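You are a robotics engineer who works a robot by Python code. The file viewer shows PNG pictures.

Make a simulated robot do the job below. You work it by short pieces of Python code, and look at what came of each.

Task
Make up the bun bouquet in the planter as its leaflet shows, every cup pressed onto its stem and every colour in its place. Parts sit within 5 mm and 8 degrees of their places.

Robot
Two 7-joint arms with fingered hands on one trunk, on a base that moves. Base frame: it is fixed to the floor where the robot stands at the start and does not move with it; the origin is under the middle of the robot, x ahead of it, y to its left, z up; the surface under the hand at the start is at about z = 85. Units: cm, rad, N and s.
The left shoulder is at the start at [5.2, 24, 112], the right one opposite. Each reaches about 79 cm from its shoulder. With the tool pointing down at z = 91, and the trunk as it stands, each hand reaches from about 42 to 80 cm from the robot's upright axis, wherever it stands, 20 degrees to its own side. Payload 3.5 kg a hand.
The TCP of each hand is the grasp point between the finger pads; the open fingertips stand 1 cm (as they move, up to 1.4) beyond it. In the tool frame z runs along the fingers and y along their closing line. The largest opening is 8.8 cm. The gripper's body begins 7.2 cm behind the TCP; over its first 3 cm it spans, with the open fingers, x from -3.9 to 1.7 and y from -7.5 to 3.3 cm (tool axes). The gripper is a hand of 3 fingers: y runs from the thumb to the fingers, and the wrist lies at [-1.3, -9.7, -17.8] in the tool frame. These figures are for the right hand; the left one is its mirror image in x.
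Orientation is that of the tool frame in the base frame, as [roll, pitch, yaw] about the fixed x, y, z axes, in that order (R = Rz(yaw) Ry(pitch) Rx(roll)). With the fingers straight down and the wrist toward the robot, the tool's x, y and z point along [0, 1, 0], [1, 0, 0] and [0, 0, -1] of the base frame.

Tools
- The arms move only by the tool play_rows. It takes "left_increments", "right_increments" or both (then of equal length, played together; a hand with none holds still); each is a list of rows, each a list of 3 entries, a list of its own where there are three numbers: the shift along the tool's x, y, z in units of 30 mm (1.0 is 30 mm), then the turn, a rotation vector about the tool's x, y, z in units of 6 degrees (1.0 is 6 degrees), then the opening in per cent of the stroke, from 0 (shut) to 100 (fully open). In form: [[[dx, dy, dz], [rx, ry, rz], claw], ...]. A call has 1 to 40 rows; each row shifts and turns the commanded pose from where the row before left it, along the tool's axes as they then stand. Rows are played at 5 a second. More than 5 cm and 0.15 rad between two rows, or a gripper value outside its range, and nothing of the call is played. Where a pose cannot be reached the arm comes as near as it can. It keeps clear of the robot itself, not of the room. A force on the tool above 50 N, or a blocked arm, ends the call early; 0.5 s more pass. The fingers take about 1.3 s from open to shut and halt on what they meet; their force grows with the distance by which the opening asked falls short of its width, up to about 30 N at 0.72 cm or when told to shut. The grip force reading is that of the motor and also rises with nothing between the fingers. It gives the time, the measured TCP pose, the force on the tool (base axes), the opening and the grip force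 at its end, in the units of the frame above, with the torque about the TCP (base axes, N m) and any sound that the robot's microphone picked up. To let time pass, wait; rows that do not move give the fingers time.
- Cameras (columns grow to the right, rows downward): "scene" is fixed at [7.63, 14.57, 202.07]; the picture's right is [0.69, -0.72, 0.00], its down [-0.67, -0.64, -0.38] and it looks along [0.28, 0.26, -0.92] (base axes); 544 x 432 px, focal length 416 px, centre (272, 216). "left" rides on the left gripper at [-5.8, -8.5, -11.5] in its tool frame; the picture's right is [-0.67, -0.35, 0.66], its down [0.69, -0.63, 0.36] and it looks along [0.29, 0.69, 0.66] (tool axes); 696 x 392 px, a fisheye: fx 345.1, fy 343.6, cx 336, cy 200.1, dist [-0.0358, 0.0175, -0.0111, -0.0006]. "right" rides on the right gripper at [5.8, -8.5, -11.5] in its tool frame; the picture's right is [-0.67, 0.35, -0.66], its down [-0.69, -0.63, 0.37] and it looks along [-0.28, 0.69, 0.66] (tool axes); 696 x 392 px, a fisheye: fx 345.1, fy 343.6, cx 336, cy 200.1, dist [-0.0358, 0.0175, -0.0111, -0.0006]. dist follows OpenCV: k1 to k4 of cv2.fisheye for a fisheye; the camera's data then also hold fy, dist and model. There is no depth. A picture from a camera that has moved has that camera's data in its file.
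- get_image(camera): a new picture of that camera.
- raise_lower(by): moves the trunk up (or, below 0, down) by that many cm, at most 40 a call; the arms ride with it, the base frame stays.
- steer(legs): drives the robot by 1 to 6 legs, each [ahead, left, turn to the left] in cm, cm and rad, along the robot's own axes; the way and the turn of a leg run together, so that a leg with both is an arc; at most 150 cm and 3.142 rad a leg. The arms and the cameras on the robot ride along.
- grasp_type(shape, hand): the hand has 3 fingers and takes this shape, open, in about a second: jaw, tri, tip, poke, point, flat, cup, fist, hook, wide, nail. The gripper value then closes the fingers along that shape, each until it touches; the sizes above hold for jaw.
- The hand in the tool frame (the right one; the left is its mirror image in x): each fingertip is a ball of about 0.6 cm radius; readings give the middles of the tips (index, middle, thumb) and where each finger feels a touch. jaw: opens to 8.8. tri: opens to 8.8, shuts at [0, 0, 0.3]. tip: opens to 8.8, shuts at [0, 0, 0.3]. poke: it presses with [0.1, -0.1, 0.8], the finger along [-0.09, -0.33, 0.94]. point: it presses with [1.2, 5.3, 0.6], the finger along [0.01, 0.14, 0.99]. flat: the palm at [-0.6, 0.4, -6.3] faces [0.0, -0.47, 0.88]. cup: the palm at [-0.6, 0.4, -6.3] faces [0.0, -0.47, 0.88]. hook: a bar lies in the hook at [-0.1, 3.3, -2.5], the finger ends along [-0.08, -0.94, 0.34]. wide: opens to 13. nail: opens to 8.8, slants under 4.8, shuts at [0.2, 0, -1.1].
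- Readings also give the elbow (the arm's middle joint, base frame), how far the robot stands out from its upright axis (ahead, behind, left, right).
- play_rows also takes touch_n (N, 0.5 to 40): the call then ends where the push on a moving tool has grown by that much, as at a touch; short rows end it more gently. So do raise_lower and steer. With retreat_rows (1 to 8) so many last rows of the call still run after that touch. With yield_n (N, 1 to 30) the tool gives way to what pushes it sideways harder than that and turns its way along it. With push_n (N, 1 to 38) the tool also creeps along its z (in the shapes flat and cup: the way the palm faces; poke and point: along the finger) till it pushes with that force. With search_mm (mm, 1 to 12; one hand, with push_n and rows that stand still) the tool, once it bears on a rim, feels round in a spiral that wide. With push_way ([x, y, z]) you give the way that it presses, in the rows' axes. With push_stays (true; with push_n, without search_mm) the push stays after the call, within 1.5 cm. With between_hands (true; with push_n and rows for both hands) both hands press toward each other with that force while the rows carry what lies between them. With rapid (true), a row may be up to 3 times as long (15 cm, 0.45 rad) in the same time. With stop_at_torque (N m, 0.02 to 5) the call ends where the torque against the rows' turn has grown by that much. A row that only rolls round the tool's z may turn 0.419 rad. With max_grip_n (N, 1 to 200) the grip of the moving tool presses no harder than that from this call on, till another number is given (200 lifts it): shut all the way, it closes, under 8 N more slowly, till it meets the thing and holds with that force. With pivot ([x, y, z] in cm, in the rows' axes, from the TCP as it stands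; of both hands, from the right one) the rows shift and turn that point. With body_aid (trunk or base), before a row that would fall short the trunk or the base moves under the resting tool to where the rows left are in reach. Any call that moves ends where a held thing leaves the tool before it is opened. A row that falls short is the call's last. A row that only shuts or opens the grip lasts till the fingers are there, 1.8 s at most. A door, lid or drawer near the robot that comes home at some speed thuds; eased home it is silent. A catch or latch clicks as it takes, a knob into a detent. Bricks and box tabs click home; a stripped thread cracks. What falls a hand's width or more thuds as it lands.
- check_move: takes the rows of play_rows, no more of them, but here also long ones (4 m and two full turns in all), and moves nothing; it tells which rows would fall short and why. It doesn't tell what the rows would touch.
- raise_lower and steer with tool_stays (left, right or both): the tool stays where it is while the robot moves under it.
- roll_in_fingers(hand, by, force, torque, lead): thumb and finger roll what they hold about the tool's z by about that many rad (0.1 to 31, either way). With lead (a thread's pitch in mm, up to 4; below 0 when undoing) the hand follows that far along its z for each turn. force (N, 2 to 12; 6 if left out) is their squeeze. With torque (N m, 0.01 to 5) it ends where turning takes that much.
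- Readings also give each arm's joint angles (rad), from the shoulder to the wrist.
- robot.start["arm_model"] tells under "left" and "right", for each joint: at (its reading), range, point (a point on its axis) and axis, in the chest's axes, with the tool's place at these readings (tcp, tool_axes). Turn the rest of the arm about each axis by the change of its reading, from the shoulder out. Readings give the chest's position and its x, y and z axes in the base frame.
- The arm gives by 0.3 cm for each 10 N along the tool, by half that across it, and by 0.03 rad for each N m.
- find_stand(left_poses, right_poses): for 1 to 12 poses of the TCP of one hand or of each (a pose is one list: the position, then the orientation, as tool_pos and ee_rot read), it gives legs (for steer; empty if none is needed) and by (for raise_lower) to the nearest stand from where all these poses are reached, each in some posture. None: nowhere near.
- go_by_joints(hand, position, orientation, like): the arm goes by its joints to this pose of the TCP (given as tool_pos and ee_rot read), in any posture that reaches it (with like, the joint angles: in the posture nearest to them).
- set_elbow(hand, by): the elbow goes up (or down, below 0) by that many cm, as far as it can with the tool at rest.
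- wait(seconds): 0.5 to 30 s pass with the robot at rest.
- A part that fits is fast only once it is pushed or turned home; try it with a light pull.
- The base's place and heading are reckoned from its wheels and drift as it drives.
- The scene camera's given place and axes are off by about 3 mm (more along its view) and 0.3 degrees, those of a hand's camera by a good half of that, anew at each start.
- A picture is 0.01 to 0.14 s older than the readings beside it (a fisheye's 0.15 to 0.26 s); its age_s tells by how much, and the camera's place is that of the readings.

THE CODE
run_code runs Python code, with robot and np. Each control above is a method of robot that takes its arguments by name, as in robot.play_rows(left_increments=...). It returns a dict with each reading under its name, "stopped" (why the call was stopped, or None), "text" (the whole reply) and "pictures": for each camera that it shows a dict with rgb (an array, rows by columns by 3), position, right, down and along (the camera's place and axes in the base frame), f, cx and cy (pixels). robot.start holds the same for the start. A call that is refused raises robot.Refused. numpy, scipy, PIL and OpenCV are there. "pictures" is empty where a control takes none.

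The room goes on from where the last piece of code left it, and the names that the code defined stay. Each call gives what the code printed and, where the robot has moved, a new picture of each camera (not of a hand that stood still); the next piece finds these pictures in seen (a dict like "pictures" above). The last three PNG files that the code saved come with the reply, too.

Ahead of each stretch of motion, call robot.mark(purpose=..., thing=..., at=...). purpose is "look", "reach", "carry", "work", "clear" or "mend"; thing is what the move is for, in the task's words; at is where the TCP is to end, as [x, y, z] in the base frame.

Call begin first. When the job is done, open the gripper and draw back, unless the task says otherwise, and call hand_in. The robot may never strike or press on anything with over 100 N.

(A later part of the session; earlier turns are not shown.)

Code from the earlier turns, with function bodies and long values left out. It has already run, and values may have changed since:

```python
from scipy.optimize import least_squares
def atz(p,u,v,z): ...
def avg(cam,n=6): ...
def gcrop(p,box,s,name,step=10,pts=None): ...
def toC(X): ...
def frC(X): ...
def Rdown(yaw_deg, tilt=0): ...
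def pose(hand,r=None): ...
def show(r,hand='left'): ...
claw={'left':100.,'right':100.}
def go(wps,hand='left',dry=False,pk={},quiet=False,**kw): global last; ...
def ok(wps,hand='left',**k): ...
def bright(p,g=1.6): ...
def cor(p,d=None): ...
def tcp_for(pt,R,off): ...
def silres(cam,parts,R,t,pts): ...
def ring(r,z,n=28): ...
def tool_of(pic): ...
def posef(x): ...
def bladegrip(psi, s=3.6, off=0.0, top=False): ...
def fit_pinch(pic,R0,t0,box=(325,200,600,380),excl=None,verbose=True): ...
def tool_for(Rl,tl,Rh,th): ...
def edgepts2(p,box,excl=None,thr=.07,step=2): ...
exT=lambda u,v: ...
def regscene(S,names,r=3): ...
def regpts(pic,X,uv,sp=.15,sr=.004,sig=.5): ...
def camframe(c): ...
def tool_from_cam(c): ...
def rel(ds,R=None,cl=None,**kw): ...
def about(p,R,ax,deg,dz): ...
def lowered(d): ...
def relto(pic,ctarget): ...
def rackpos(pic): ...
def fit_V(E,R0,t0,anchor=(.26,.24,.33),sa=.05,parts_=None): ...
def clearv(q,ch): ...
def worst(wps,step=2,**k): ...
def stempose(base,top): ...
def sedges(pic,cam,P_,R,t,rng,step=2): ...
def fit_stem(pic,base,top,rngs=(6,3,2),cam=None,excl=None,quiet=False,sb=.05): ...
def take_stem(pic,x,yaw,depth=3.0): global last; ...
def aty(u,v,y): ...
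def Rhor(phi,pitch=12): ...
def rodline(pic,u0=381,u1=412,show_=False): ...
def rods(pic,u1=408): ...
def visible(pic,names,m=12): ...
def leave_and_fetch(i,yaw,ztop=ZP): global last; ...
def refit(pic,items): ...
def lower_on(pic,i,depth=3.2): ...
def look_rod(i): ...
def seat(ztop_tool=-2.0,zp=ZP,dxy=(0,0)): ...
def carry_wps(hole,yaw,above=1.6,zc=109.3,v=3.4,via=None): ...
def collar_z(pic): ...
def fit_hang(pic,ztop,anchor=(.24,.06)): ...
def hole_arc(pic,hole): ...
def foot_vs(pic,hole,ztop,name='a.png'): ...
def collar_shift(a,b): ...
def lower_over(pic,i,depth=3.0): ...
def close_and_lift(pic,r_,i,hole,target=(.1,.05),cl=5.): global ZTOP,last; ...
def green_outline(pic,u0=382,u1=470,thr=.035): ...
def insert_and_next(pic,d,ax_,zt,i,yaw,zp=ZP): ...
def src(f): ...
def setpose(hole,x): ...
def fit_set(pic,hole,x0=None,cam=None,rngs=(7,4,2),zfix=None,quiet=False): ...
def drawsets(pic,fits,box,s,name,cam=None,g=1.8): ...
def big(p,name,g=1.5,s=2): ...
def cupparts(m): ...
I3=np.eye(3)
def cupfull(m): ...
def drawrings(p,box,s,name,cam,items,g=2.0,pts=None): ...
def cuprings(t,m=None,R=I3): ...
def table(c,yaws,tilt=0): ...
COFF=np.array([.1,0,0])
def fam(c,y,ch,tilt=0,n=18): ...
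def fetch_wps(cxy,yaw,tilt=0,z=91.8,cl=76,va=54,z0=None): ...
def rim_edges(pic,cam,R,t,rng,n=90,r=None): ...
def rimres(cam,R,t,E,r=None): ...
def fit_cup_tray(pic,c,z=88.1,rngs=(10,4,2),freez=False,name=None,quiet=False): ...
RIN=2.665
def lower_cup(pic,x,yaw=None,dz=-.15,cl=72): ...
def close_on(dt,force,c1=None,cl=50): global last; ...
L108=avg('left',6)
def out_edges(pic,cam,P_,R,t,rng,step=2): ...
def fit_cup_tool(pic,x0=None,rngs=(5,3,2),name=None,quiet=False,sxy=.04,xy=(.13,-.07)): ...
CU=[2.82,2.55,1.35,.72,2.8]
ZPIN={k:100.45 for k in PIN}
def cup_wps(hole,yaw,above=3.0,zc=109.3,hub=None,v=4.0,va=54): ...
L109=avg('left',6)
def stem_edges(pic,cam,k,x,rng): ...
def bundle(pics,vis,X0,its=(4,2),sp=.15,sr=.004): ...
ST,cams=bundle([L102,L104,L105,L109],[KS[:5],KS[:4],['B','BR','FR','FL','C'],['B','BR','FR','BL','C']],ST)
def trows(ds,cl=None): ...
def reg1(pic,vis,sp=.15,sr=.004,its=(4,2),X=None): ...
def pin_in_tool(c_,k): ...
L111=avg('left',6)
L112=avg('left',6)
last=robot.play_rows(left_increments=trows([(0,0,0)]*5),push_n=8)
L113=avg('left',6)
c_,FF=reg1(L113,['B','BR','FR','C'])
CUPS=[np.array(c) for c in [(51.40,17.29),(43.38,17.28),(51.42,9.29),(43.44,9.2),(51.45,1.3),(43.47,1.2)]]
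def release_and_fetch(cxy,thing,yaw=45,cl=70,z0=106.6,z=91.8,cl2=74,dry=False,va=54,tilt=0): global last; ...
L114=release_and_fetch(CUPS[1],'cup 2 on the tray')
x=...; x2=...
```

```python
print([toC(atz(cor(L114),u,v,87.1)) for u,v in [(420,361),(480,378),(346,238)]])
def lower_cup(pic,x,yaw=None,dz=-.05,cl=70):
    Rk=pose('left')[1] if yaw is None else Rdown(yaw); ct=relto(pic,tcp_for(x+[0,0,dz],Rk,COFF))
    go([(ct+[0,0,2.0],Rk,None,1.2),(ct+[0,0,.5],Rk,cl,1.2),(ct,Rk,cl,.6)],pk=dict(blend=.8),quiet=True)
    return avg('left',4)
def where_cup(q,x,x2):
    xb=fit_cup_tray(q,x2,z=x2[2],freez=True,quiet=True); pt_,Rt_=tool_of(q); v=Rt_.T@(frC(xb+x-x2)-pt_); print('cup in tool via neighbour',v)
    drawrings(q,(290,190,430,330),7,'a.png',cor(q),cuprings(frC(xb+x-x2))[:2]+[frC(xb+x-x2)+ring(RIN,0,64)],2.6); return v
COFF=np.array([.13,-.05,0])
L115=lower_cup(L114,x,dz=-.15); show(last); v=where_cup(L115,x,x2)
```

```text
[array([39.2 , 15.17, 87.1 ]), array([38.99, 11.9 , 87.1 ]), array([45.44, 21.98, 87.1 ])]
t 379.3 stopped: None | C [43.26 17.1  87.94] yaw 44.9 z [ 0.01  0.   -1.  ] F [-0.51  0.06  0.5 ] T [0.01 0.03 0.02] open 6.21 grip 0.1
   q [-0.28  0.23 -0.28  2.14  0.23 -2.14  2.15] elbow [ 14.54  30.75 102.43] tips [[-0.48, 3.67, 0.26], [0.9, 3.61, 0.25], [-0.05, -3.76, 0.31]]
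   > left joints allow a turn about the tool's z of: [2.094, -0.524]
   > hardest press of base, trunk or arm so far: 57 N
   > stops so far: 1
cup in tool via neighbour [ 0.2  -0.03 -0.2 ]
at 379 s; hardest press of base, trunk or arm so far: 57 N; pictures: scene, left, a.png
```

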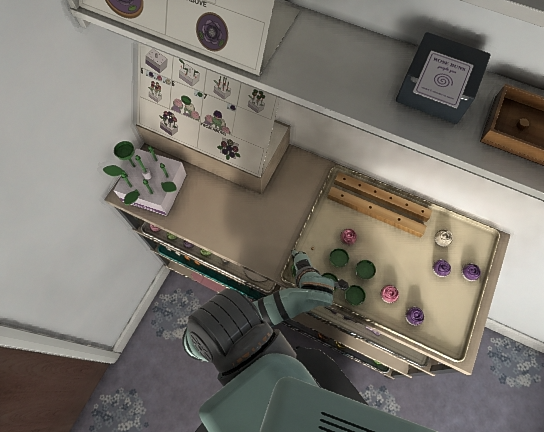

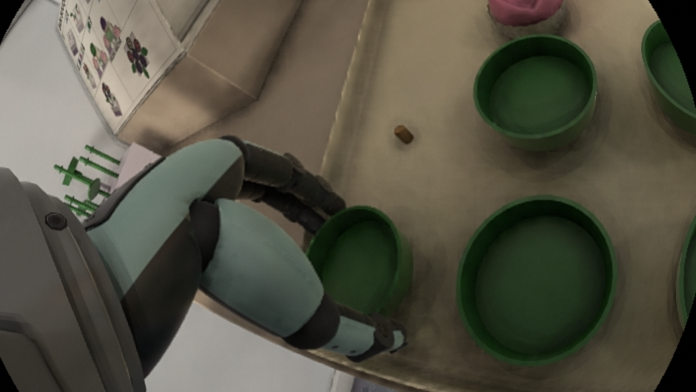

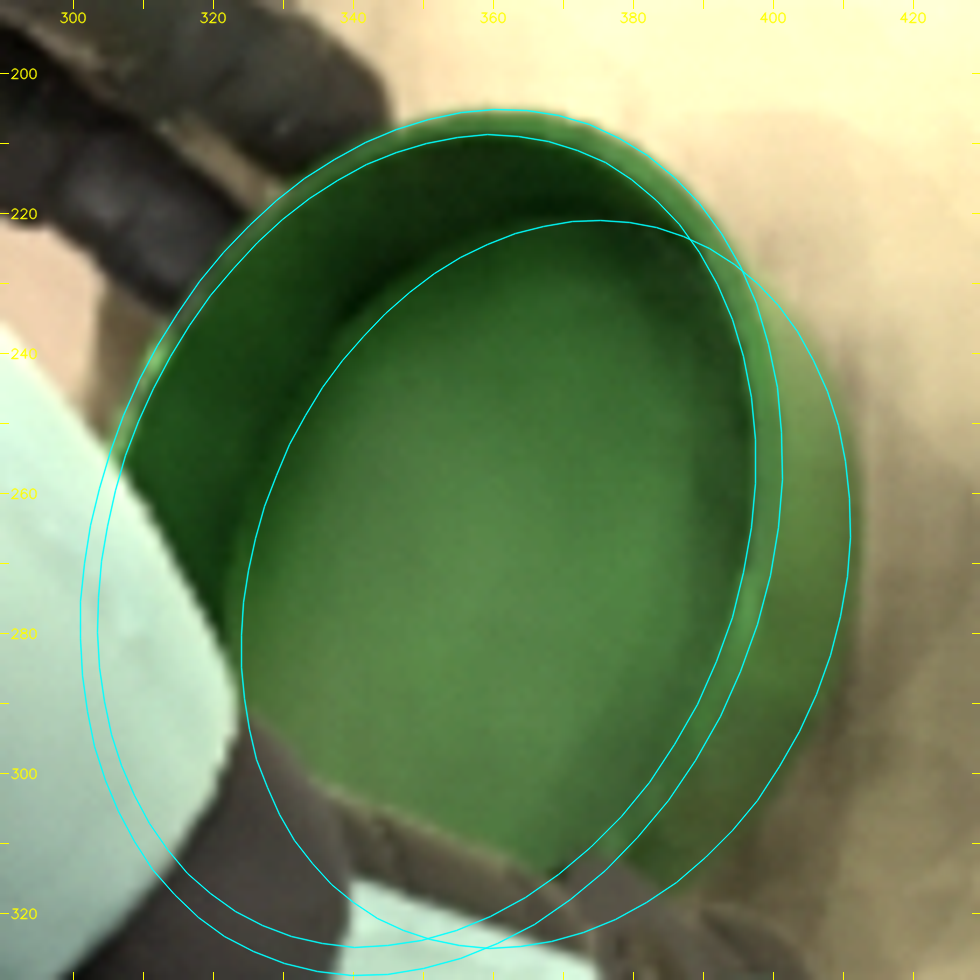

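```python
xb=fit_cup_tray(L115,x2,z=x2[2],freez=True,quiet=True); tt_=frC(xb+x-x2)
E=out_edges(L115,cor(L115),cupparts(CU)[0],I3,tt_,3); b=silres(cor(L115),[ring(CU[0],0,90)],I3,tt_,E)>3
s=least_squares(lambda m:np.r_[silres(cor(L115),cupparts([CU[0],m[0],m[1]]),I3,tt_,E[b])/.4,(m-CU[1:3])/.05],CU[1:3],loss='soft_l1'); print(s.x,b.sum()); CU[1:3]=list(s.x)
fit_cup_tool(L115,xy=(.2,-.03)); fit_cup_tool(L108); fit_cup_tool(L109); fit_cup_tool(L111)
def close_only(force,cl=50):
    global last
    last=robot.play_rows(left_increments=[[[0,0,0],[0,0,0],cl]],max_grip_n=force); claw['left']=cl; show(last)
close_only(8)
L116=avg('left',5); v=where_cup(L116,x,x2); fit_cup_tool(L116,xy=v[:2])
PIN={k:ST[k][:2] for k in ST}; ZPIN['C']=104.53
wp=cup_wps('FL',72,above=2.9,zc=108.6); worst(wp,blend=1.4); print(ok(wp,blend=1.4))
if last['left_opening']>4.5 and last['left_finger_force']>5:
    robot.mark(purpose='carry',thing='cup 2 to the front-left stem',at=[float(v) for v in frC(np.r_[PIN['FL'],101.5])])
    go(wp,pk=dict(blend=1.4))
    L117=avg('left',6); fit_cup_tool(L117,name='b.png',xy=v[:2]); big(L117,'c.png',1.8)
```

```text
[2.62 1.36] 25
rim in tool [ 0.2  -0.03 -0.2 ] tilt [0.27 0.43] hub [ 0.22 -0.04  2.6 ] n 69 62 rms 0.34
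rim in tool [ 0.17 -0.08 -0.21] tilt [-0.07 -0.91] hub [ 0.13 -0.07  2.58] n 65 53 rms 0.36
rim in tool [ 0.1  -0.08 -0.35] tilt [ 0.42 -0.52] hub [ 0.07 -0.1   2.45] n 37 88 rms 0.21
rim in tool [ 0.06 -0.08 -0.35] tilt [0.49 0.14] hub [ 0.07 -0.11  2.45] n 41 83 rms 0.41
t 380.6 stopped: None | C [43.24 17.09 87.95] yaw 44.9 z [ 0.01  0.   -1.  ] F [ 0.13 -0.25  1.1 ] T [0.03 0.03 0.  ] open 4.9 grip 7.7
   q [-0.28  0.23 -0.28  2.14  0.23 -2.14  2.15] elbow [ 14.54  30.75 102.43] tips [[-0.56, 2.89, 0.3], [0.88, 3.07, 0.27], [0.14, -3.3, 0.33]]
   > left_touch: [[-0.38, 2.64, 0.17], [0.98, 2.54, 0.18], [0.08, -2.78, 0.04]]
   > left joints allow a turn about the tool's z of: [2.094, -0.524]
   > hardest press of base, trunk or arm so far: 57 N
   > stops so far: 1
cup in tool via neighbour [ 0.19 -0.02 -0.21]
rim in tool [ 0.24 -0.03 -0.23] tilt [ 0.29 -0.71] hub [ 0.21 -0.05  2.57] n 62 76 rms 0.35
worst-case clearance 6.3 fore-shelf at [ 46.2   59.4  108.82]
(True, 24)
t 386.6 stopped: None | C [ 43.87  72.69 105.87] yaw 72.1 z [-0.   -0.01 -1.  ] F [-0.01  0.95 -0.2 ] T [ 0.01 -0.    0.  ] open 4.9 grip 8.3
   q [-0.39  0.78  1.26  1.45  0.88 -1.8   1.12] elbow [ 18.97  46.95 113.36] tips [[-0.37, 2.88, 0.27], [0.9, 2.95, 0.42], [-0.06, -3.1, 0.26]]
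   > left_touch: [[-0.25, 2.57, 0.26], [0.84, 2.55, 0.27], [0.11, -2.8, 0.03]]
   > left joints allow a turn about the tool's z of: [1.571, -1.571]
   > hardest press of base, trunk or arm so far: 57 N
   > stops so far: 1
rim in tool [ 0.34 -0.04 -0.28] tilt [-0.06 -2.02] hub [ 0.24 -0.03  2.52] n 33 59 rms 0.50
at 387 s; hardest press of base, trunk or arm so far: 57 N; pictures: scene, left, a.png, b.png, c.png
```

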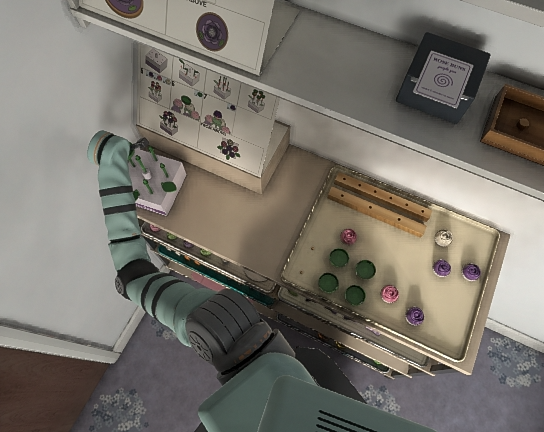

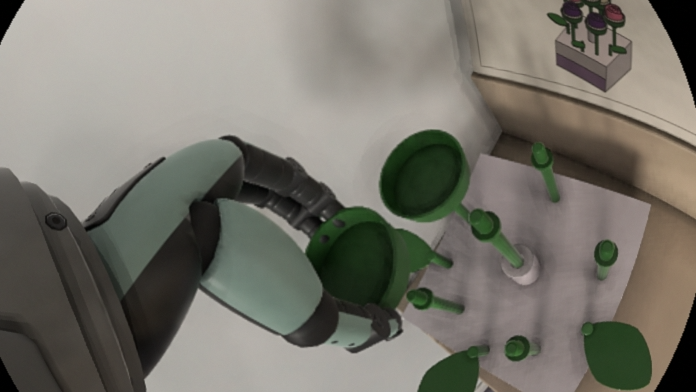

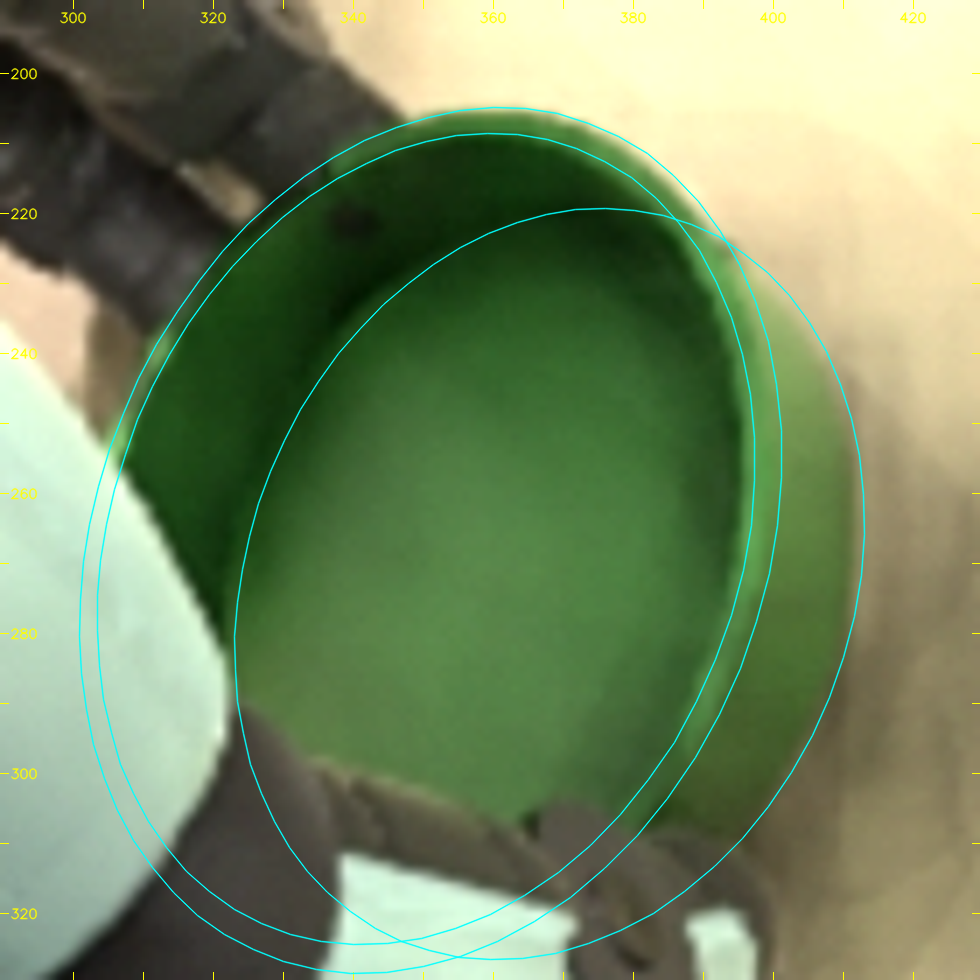

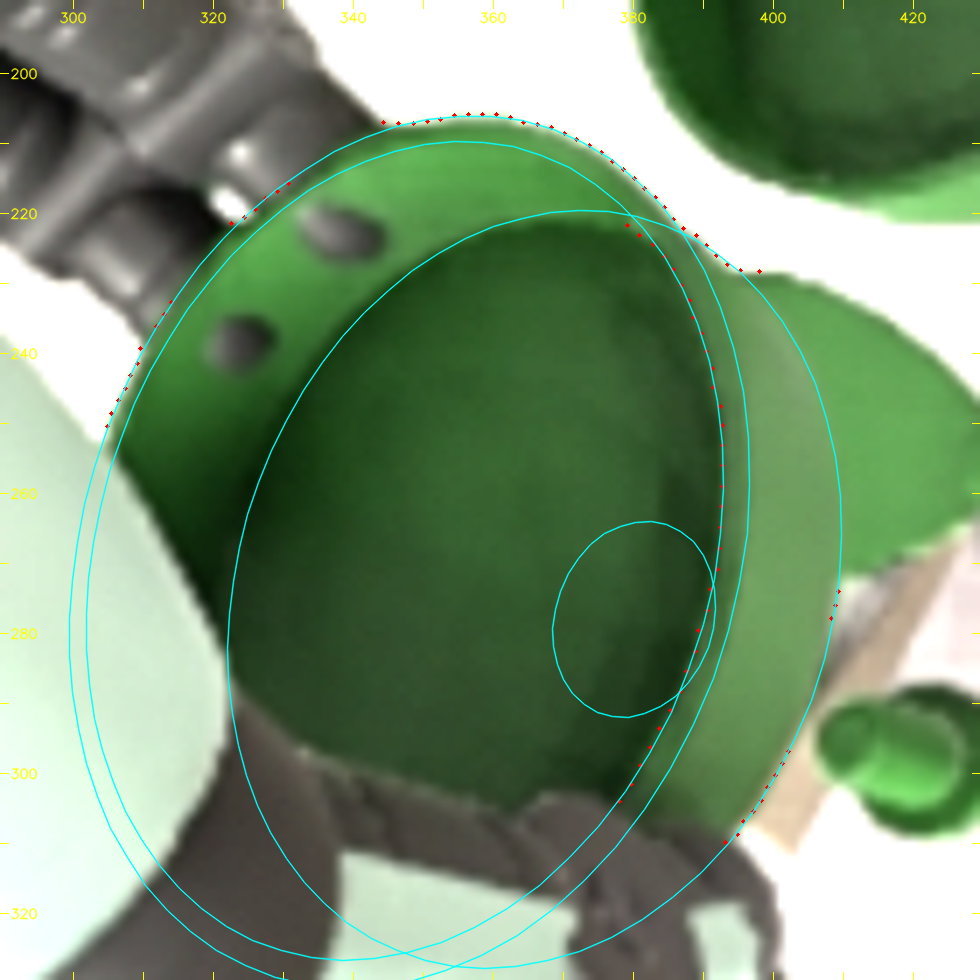

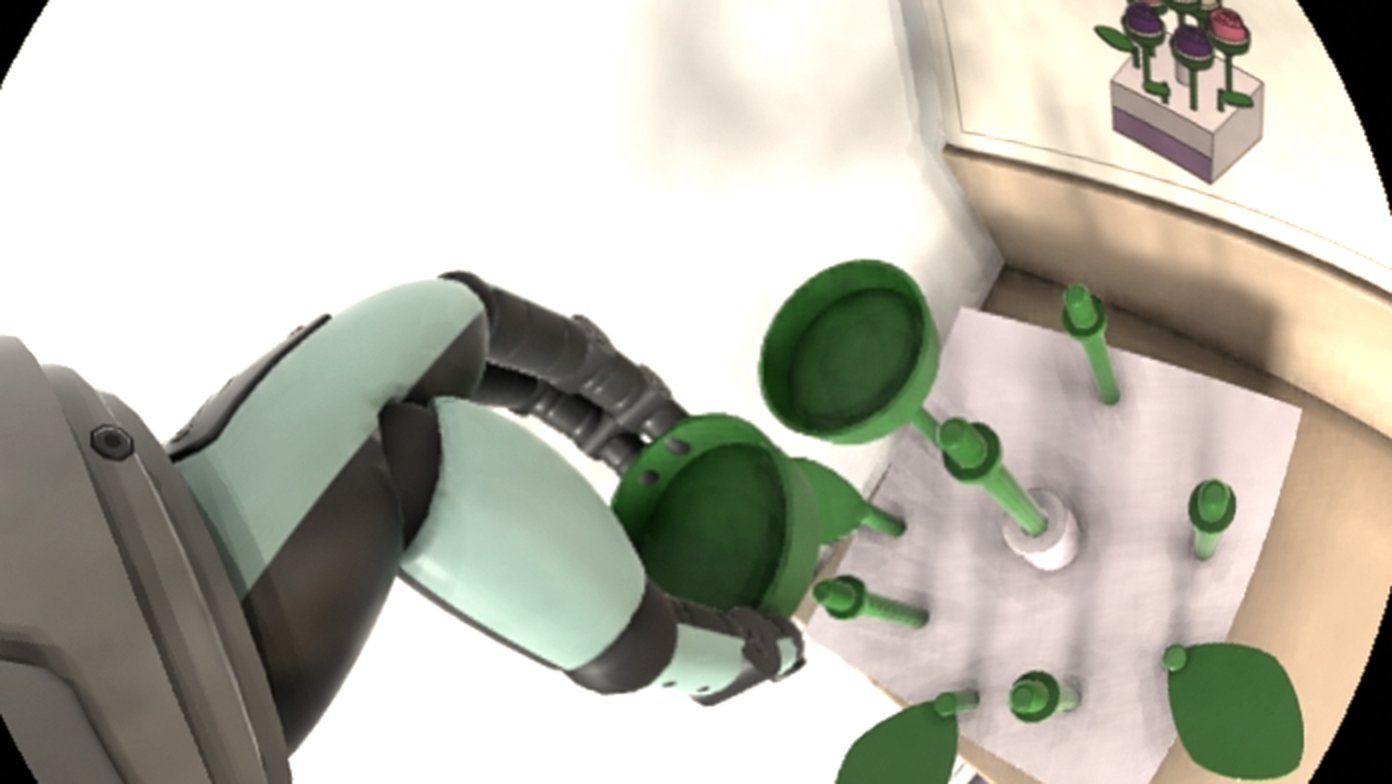

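```python
xt,Rc,hub=fit_cup_tool(L117,xy=(.28,-.07),sxy=.08)
c_,FF=reg1(L117,['B','BR','FR','FL','C'],its=(7,4,2)); pv=pin_in_tool(c_,'FL'); drawsets(L117,FF,(390,130,640,380),4,'a.png',cam=c_)
xf,_=fit_set(L117,'FL',x0=ST['FL'],cam=c_,zfix=100.45)
def to_above(pv,hub,gap=.4):
    global last
    d=pv-hub-[0,0,gap]; print('move',d)
    last=robot.play_rows(left_increments=trows([(d[0]*.45,d[1]*.45,d[2]*.16),(d[0]*.55,d[1]*.55,d[2]*.36),(0,0,d[2]*.32),(0,0,d[2]*.16)]))
    return avg('left',6)
if np.linalg.norm(xf[:2]-ST['FL'][:2])<.1:
    robot.mark(purpose='work',thing='cup 2 onto its stem',at=[float(v) for v in frC(np.r_[ST['FL'][:2],101.5])])
    L118=to_above(pv,hub); xt,Rc,hub=fit_cup_tool(L118,xy=(.28,-.07),sxy=.08,name='b.png'); c_,FF=reg1(L118,['B','BR','FR','FL','C']); pv=pin_in_tool(c_,'FL')
```

```text
rim in tool [ 0.33 -0.06 -0.31] tilt [ 0.12 -1.92] hub [ 0.24 -0.07  2.49] n 33 62 rms 0.34
reg n {'B': 47, 'BR': 24, 'FR': 24, 'FL': 44, 'C': 46} rms 0.55 shift [-0.08  0.03  0.13]
tcp [ 43.81  72.88 105.87] pin in tool [ 0.37 -0.49  5.42]
FL top [ 43.29  72.48 100.45] lean [0.02 0.09] base off [0.04 0.02] n 41 rms 0.47
move [ 0.13 -0.43  2.54]
rim in tool [ 0.37 -0.07 -0.33] tilt [ 0.39 -0.91] hub [ 0.32 -0.09  2.47] n 32 63 rms 0.31
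reg n {'B': 60, 'BR': 32, 'FR': 27, 'FL': 28, 'C': 82} rms 0.70 shift [0.05 0.04 0.08]
tcp [ 43.55  72.32 103.29] pin in tool [0.3  0.11 2.84]
at 388 s; hardest press of base, trunk or arm so far: 57 N; pictures: scene, left, a.png, b.png
```

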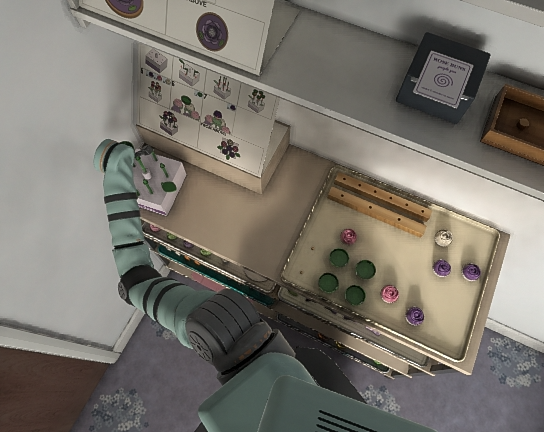

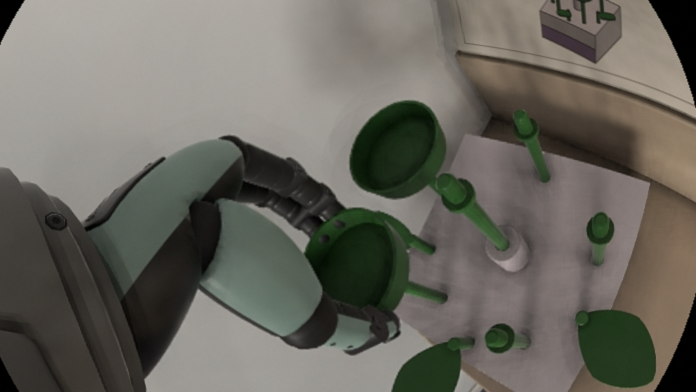

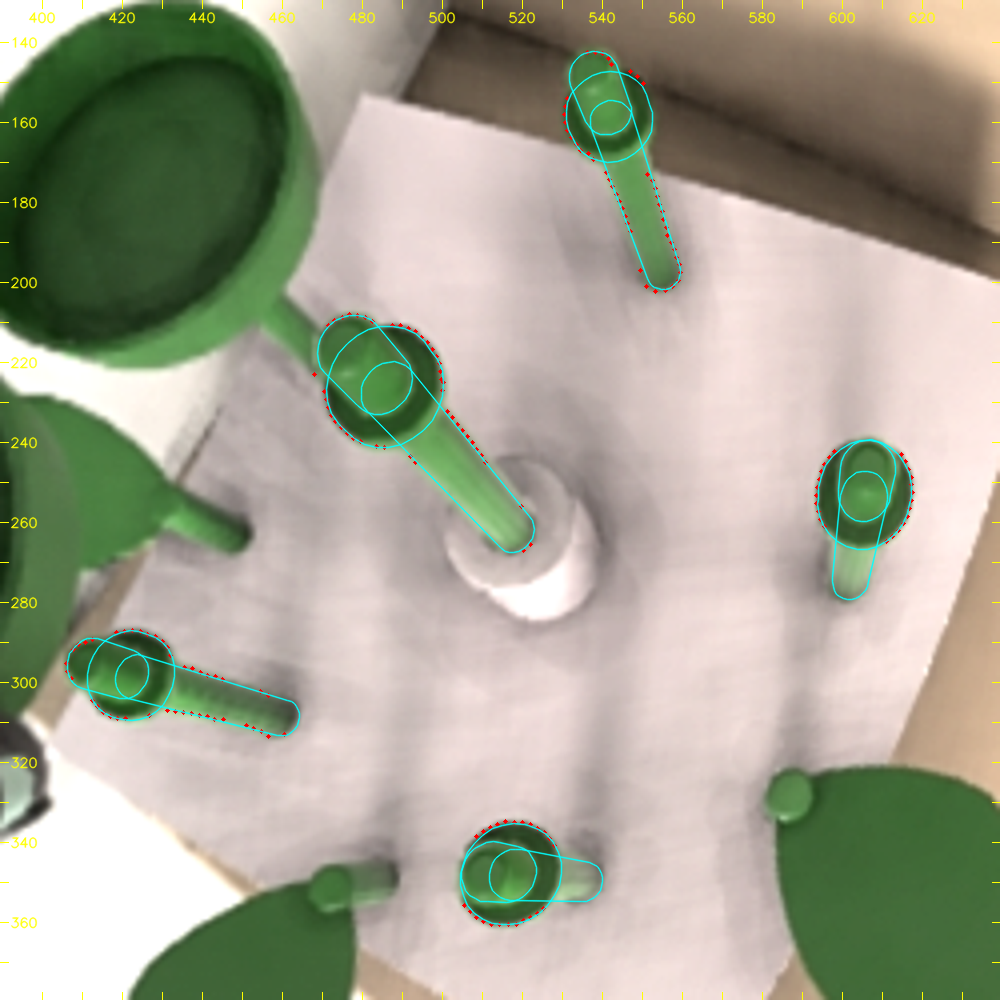

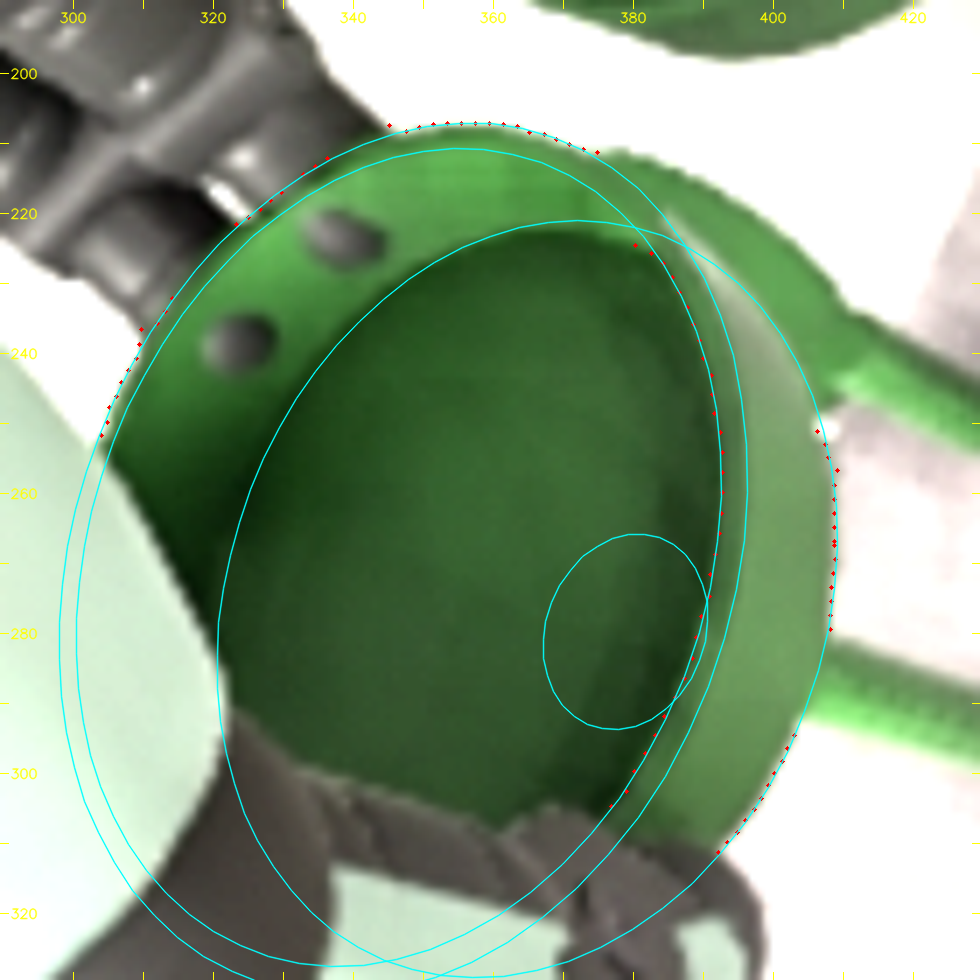

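```python
def slide_on(pv,hub,k,vis):
    global last
    d=pv-hub; gap=d[2]
    last=robot.play_rows(left_increments=trows([(d[0]*.7,d[1]*.7,.04),(d[0]*.3,d[1]*.3,.1),(0,0,gap-.14+.05)]+[(0,0,.3)]*4),touch_n=2.5); show(last)
    q=avg('left',3); c_,FF=reg1(q,vis,its=(3,)); pv2=pin_in_tool(c_,k); xt,Rc,h2=fit_cup_tool(q,xy=hub[:2],sxy=.08,name='b.png')
    print('pin inside by %.2f'%(h2[2]-pv2[2]))
    if h2[2]-pv2[2]<.6 or np.degrees(np.linalg.norm(xt[3:]))>5: return q,False
    last=robot.play_rows(left_increments=trows([(0,0,0)]*5),push_n=8); show(last)
    return q,'snap' in last['text']
L119,snapped=slide_on(pv,hub+[.02,0,0],'FL',['B','BR','FR','C']); print(snapped)
```

```text
t 389.6 stopped: None | C [ 43.69  72.52 101.6 ] yaw 72.1 z [-0.   -0.01 -1.  ] F [0.28 0.23 0.1 ] T [ 0.03 -0.01  0.02] open 4.73 grip 8.0
   q [-0.39  0.72  1.2   1.42  0.8  -1.66  1.09] elbow [ 18.13  45.72 111.84] tips [[-0.5, 2.92, 0.32], [0.96, 2.94, 0.33], [0.03, -3.21, 0.27]]
   > left_touch: [[-0.41, 2.48, 0.19], [0.97, 2.46, 0.23], [0.17, -2.79, 0.17]]
   > left joints allow a turn about the tool's z of: [1.571, -1.571]
   > hardest press of base, trunk or arm so far: 57 N
   > stops so far: 1
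reg n {'B': 55, 'BR': 42, 'FR': 39, 'C': 83} rms 0.96 shift [0.03 0.03 0.16]
tcp [ 43.63  72.52 101.66] pin in tool [ 0.32 -0.12  1.21]
rim in tool [ 0.32 -0.08 -0.38] tilt [ 0.45 -1.68] hub [ 0.23 -0.1   2.42] n 33 62 rms 0.69
pin inside by 1.21
t 391.1 stopped: None | C [ 43.54  72.49 101.19] yaw 72.1 z [ 0. -0. -1.] F [0.12 0.38 5.2 ] T [ 0.08 -0.01 -0.01] open 4.51 grip 7.5
   q [-0.39  0.71  1.2   1.42  0.79 -1.64  1.09] elbow [ 18.34  45.67 111.81] tips [[-0.5, 2.66, 0.46], [1.0, 2.89, 0.25], [-0.03, -3.11, 0.28]]
   > left_touch: [[-0.36, 2.48, 0.28], [0.84, 2.49, 0.32], [0.06, -2.68, 0.2]]
   > left joints allow a turn about the tool's z of: [1.571, -1.571]
   > heard: snap
   > hardest press of base, trunk or arm so far: 57 N
   > stops so far: 1
True
at 391 s; hardest press of base, trunk or arm so far: 57 N; pictures: scene, left, b.png
```

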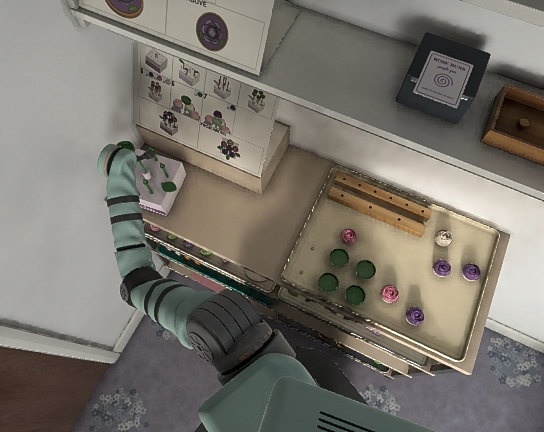

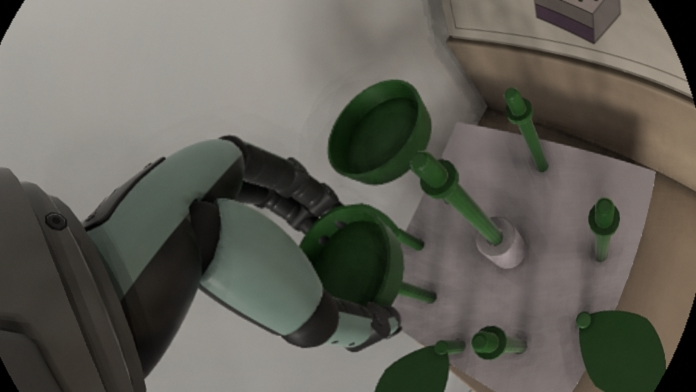

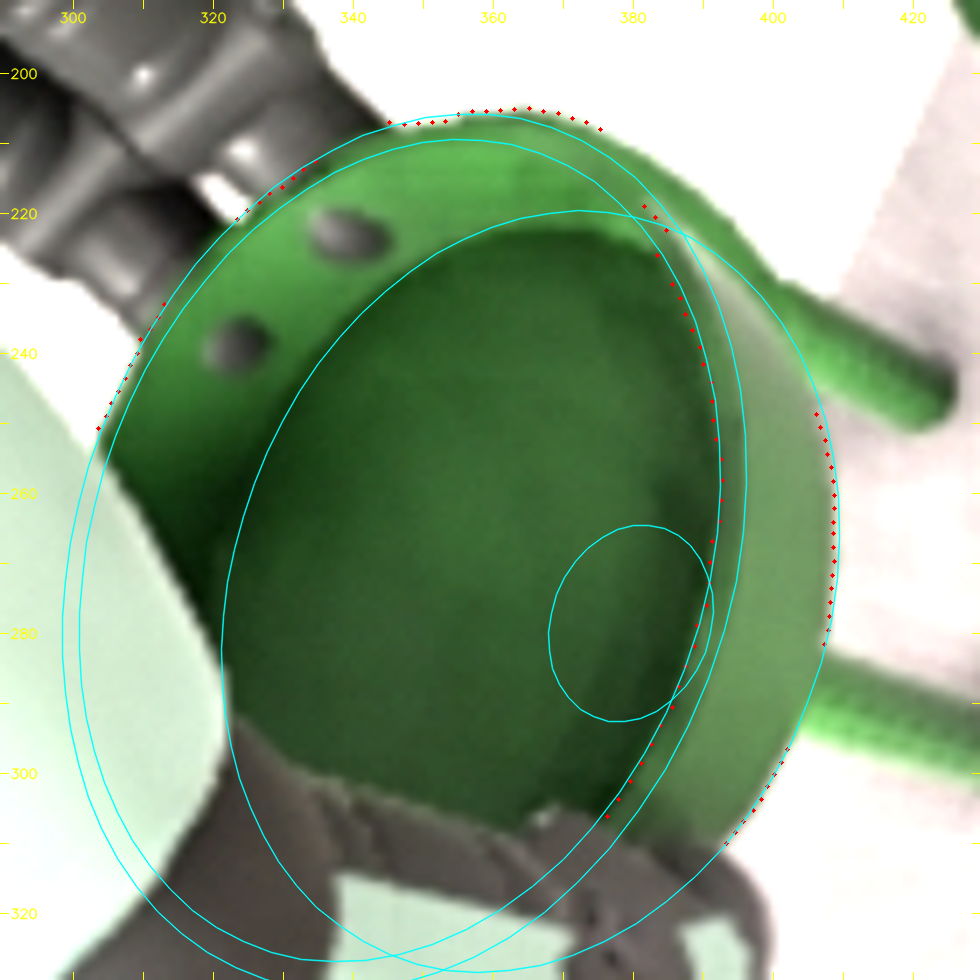

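```python
COFF=np.array([.07,-.05,0])
L120=release_and_fetch(CUPS[2],'cup 3 on the tray',cl=74)
if L120: x=fit_cup_tray(L120,CUPS[2],z=88.1,freez=True,name='a.png'); x2=fit_cup_tray(L120,CUPS[4],z=88.1,freez=True); S22=avg('scene',6); gcrop(bright(S22,1.3),(95,130,205,230),9,'b.png')
```

```text
worst-case clearance 5.8 fore-shelf at [ 50.    55.24 106.96]
(True, 25)
t 393.3 stopped: None | C [ 43.56  72.53 101.24] yaw 72.0 z [-0.   -0.01 -1.  ] F [ 1.21 -0.49  0.3 ] T [ 0.01  0.02 -0.01] open 6.6 grip 0.0
   q [-0.39  0.71  1.2   1.42  0.8  -1.65  1.09] elbow [ 18.26  45.67 111.88] tips [[-0.53, 3.82, 0.35], [0.96, 3.74, 0.34], [0.0, -4.03, 0.28]]
   > left joints allow a turn about the tool's z of: [1.571, -1.571]
   > hardest press of base, trunk or arm so far: 57 N
   > stops so far: 1
t 399.2 stopped: None | C [51.47  9.19 91.21] yaw 44.7 z [-0.  0. -1.] F [ 0.39 -0.75 -0.1 ] T [-0.01 -0.02 -0.02] open 6.64 grip 0.1
   q [ 0.07  0.04 -0.18  1.91  0.21 -2.28  2.08] elbow [ 22.24  20.44 101.13] tips [[-0.53, 3.82, 0.35], [0.87, 3.95, 0.37], [0.0, -4.03, 0.28]]
   > left joints allow a turn about the tool's z of: [6.283, -0.349]
   > hardest press of base, trunk or arm so far: 57 N
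   > stops so far: 1
cup [51.34  9.27 88.16] n 49 rms 0.47
cup [51.33  1.27 88.17] n 90 rms 0.31
at 399 s; hardest press of base, trunk or arm so far: 57 N; pictures: scene, left, a.png, b.png
```

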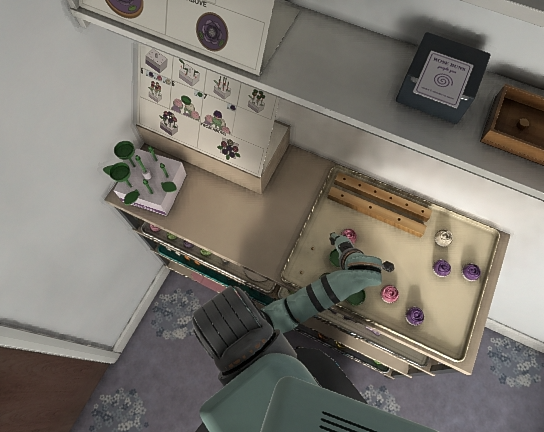

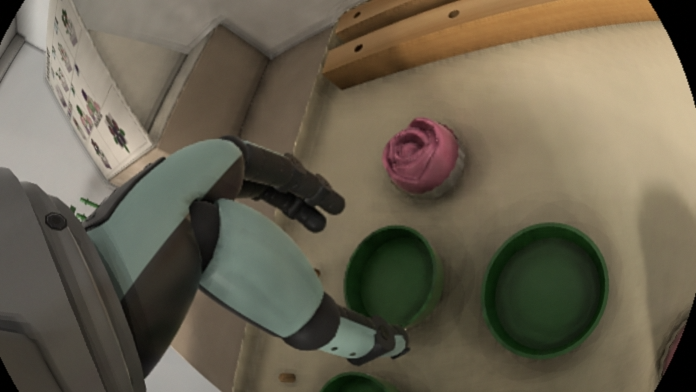

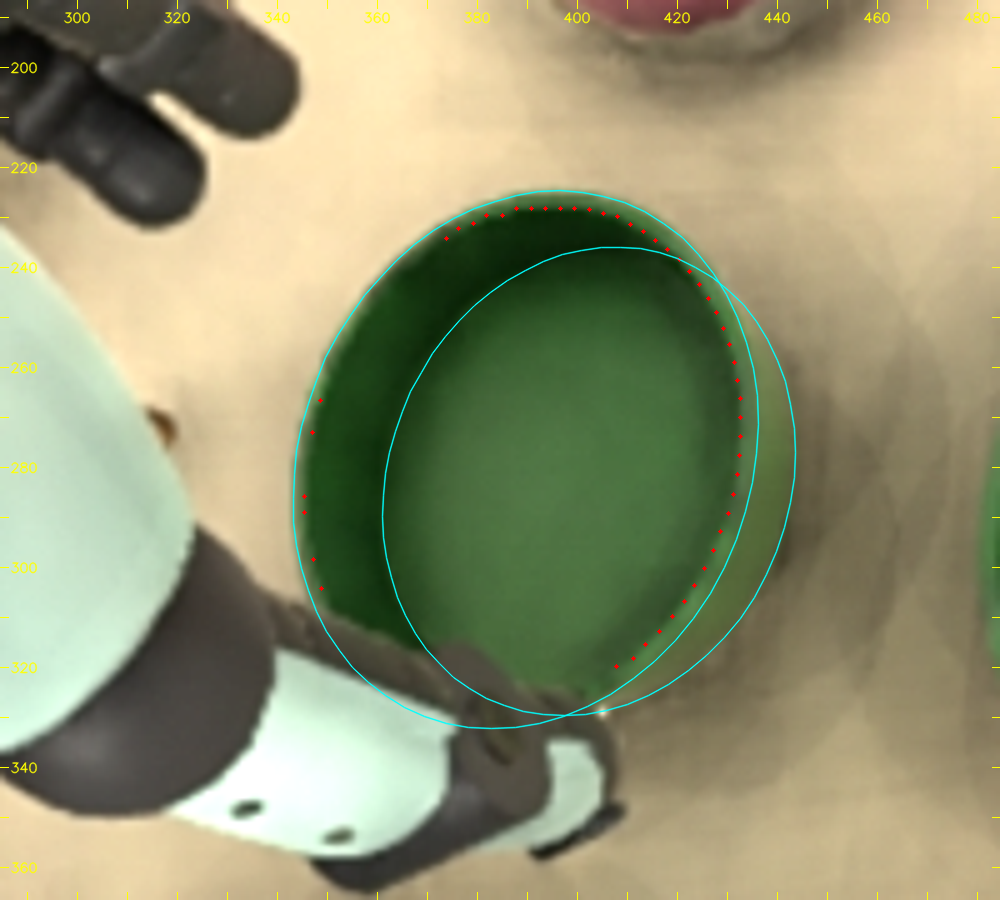

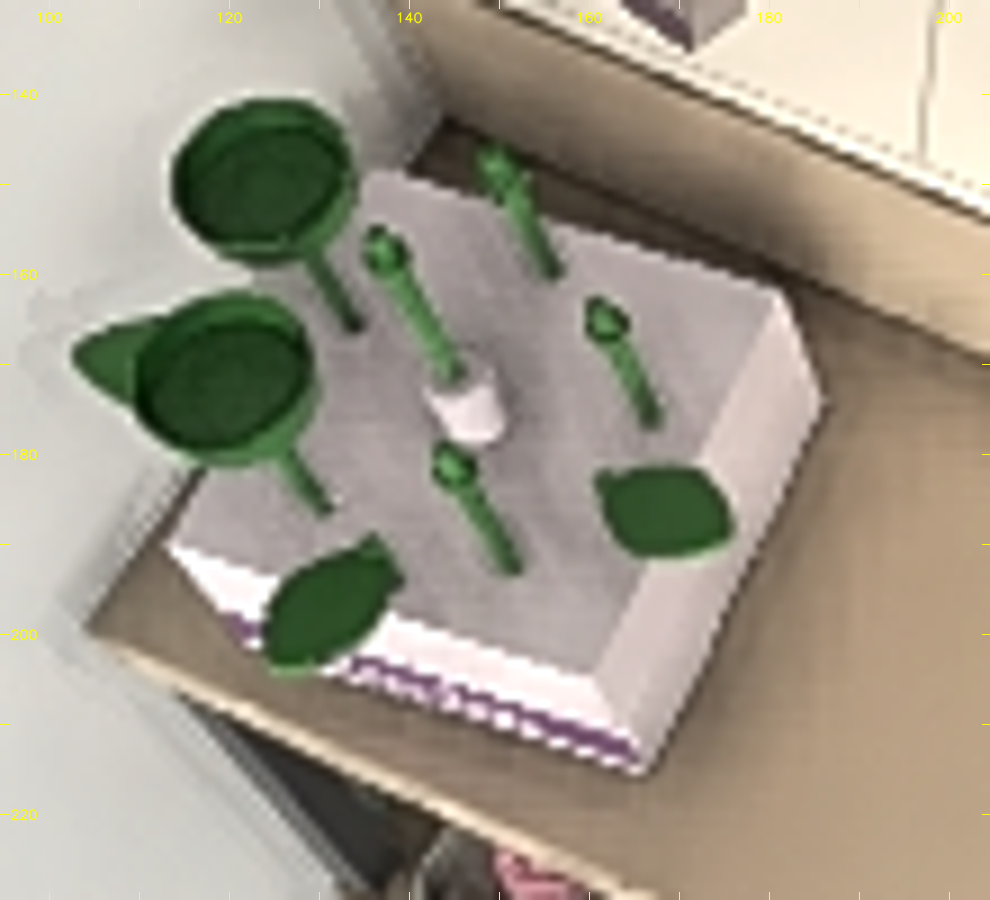

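```python
def pick_cup(pic,x,x2,hole,yaw,n,zc=108.6,dz=-.12):
    global last
    q=lower_cup(pic,x,dz=dz,cl=73)
    if x2 is not None: v=where_cup(q,x,x2)
    else:
        xt,Rc,hub=fit_cup_tool(q,xy=COFF[:2],sxy=.2,name='a.png'); v=xt[:3]
    e=v-COFF-[0,0,dz]; print('off',e)
    if np.abs(e).max()>.45: return q,None,None
    if abs(e[0])>.08 or abs(e[1])>.14 or abs(e[2])>.2: close_on(e,8)
    else: close_only(8)
    q=avg('left',4)
    if x2 is not None: v=where_cup(q,x,x2)
    xt,Rc,hub=fit_cup_tool(q,xy=v[:2] if x2 is not None else COFF[:2],sxy=.06)
    wp=cup_wps(hole,yaw,above=2.9,zc=zc,hub=hub); worst(wp,blend=1.4)
    if not(last['left_opening']>4.5 and last['left_finger_force']>5 and np.degrees(np.linalg.norm(xt[3:]))<4): return q,None,None
    robot.mark(purpose='carry',thing='cup %d to its stem'%n,at=[float(v) for v in frC(np.r_[PIN[hole],ZPIN[hole]+1])])
    if go(wp,pk=dict(blend=1.4)) is None: return q,None,None
    q=avg('left',6); xt,Rc,hub=fit_cup_tool(q,name='b.png',xy=xt[:2],sxy=.08); return q,xt,hub
L121,xt,hub=pick_cup(L120,x,x2,'FR',3,3)
if xt is not None:
    c_,FF=reg1(L121,['B','BR','FR','C'],its=(7,4,2)); pv=pin_in_tool(c_,'FR'); drawsets(L121,FF,(250,60,620,390),3,'c.png',cam=c_)
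    xf,_=fit_set(L121,'FR',x0=ST['FR'],cam=c_,zfix=100.45)
```

```text
cup in tool via neighbour [-0.13 -0.16  0.13]
off [-0.2  -0.11  0.25]
t 402.1 stopped: None | C [51.35  9.32 88.01] yaw 44.7 z [-0.  0. -1.] F [-0.1   0.03  0.7 ] T [ 0.    0.01 -0.04] open 4.89 grip 7.6
   q [ 0.06  0.09 -0.22  1.82  0.2  -2.17  2.12] elbow [ 22.53  22.37 101.14] tips [[-0.47, 3.04, 0.31], [0.89, 3.04, 0.27], [-0.03, -3.11, 0.3]]
   > left_touch: [[-0.55, 2.62, 0.32], [0.65, 2.71, 0.23], [0.01, -2.74, 0.18]]
   > left joints allow a turn about the tool's z of: [2.094, -0.349]
   > hardest press of base, trunk or arm so far: 57 N
   > stops so far: 1
cup in tool via neighbour [ 0.05 -0.02 -0.3 ]
rim in tool [ 0.07 -0.05 -0.37] tilt [-0.35 -0.49] hub [ 0.04 -0.03  2.43] n 62 66 rms 0.36
worst-case clearance 5.9 fore-shelf at [52.4  13.5  95.32]
t 407.8 stopped: None | C [ 44.15  65.81 105.65] yaw 3.5 z [ 0.  0. -1.] F [-0.01  0.95 -0.3 ] T [ 0.01 -0.03  0.  ] open 4.75 grip 7.9
   q [-0.47  0.72  1.37  1.45  1.63 -1.81 -0.05] elbow [ 15.98  46.65 113.52] tips [[-0.47, 3.04, 0.31], [0.85, 2.99, 0.32], [0.09, -3.14, 0.23]]
   > left_touch: [[-0.51, 2.71, 0.24], [0.68, 2.63, 0.23], [-0.01, -2.72, 0.21]]
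   > left joints allow a turn about the tool's z of: [1.222, -3.142]
   > hardest press of base, trunk or arm so far: 57 N
   > stops so far: 1
rim in tool [ 0.04 -0.01 -0.41] tilt [ 0.11 -0.64] hub [ 0.01 -0.01  2.39] n 62 78 rms 0.23
reg n {'B': 0, 'BR': 71, 'FR': 58, 'C': 6} rms 0.59 shift [0.09 0.05 0.07]
tcp [ 44.22  66.   105.63] pin in tool [-0.01  0.09  5.18]
FR top [ 44.35  66.01 100.45] lean [0.29 0.29] base off [-0.01  0.01] n 58 rms 0.60
at 408 s; hardest press of base, trunk or arm so far: 57 N; pictures: scene, left, a.png, b.png, c.png
```

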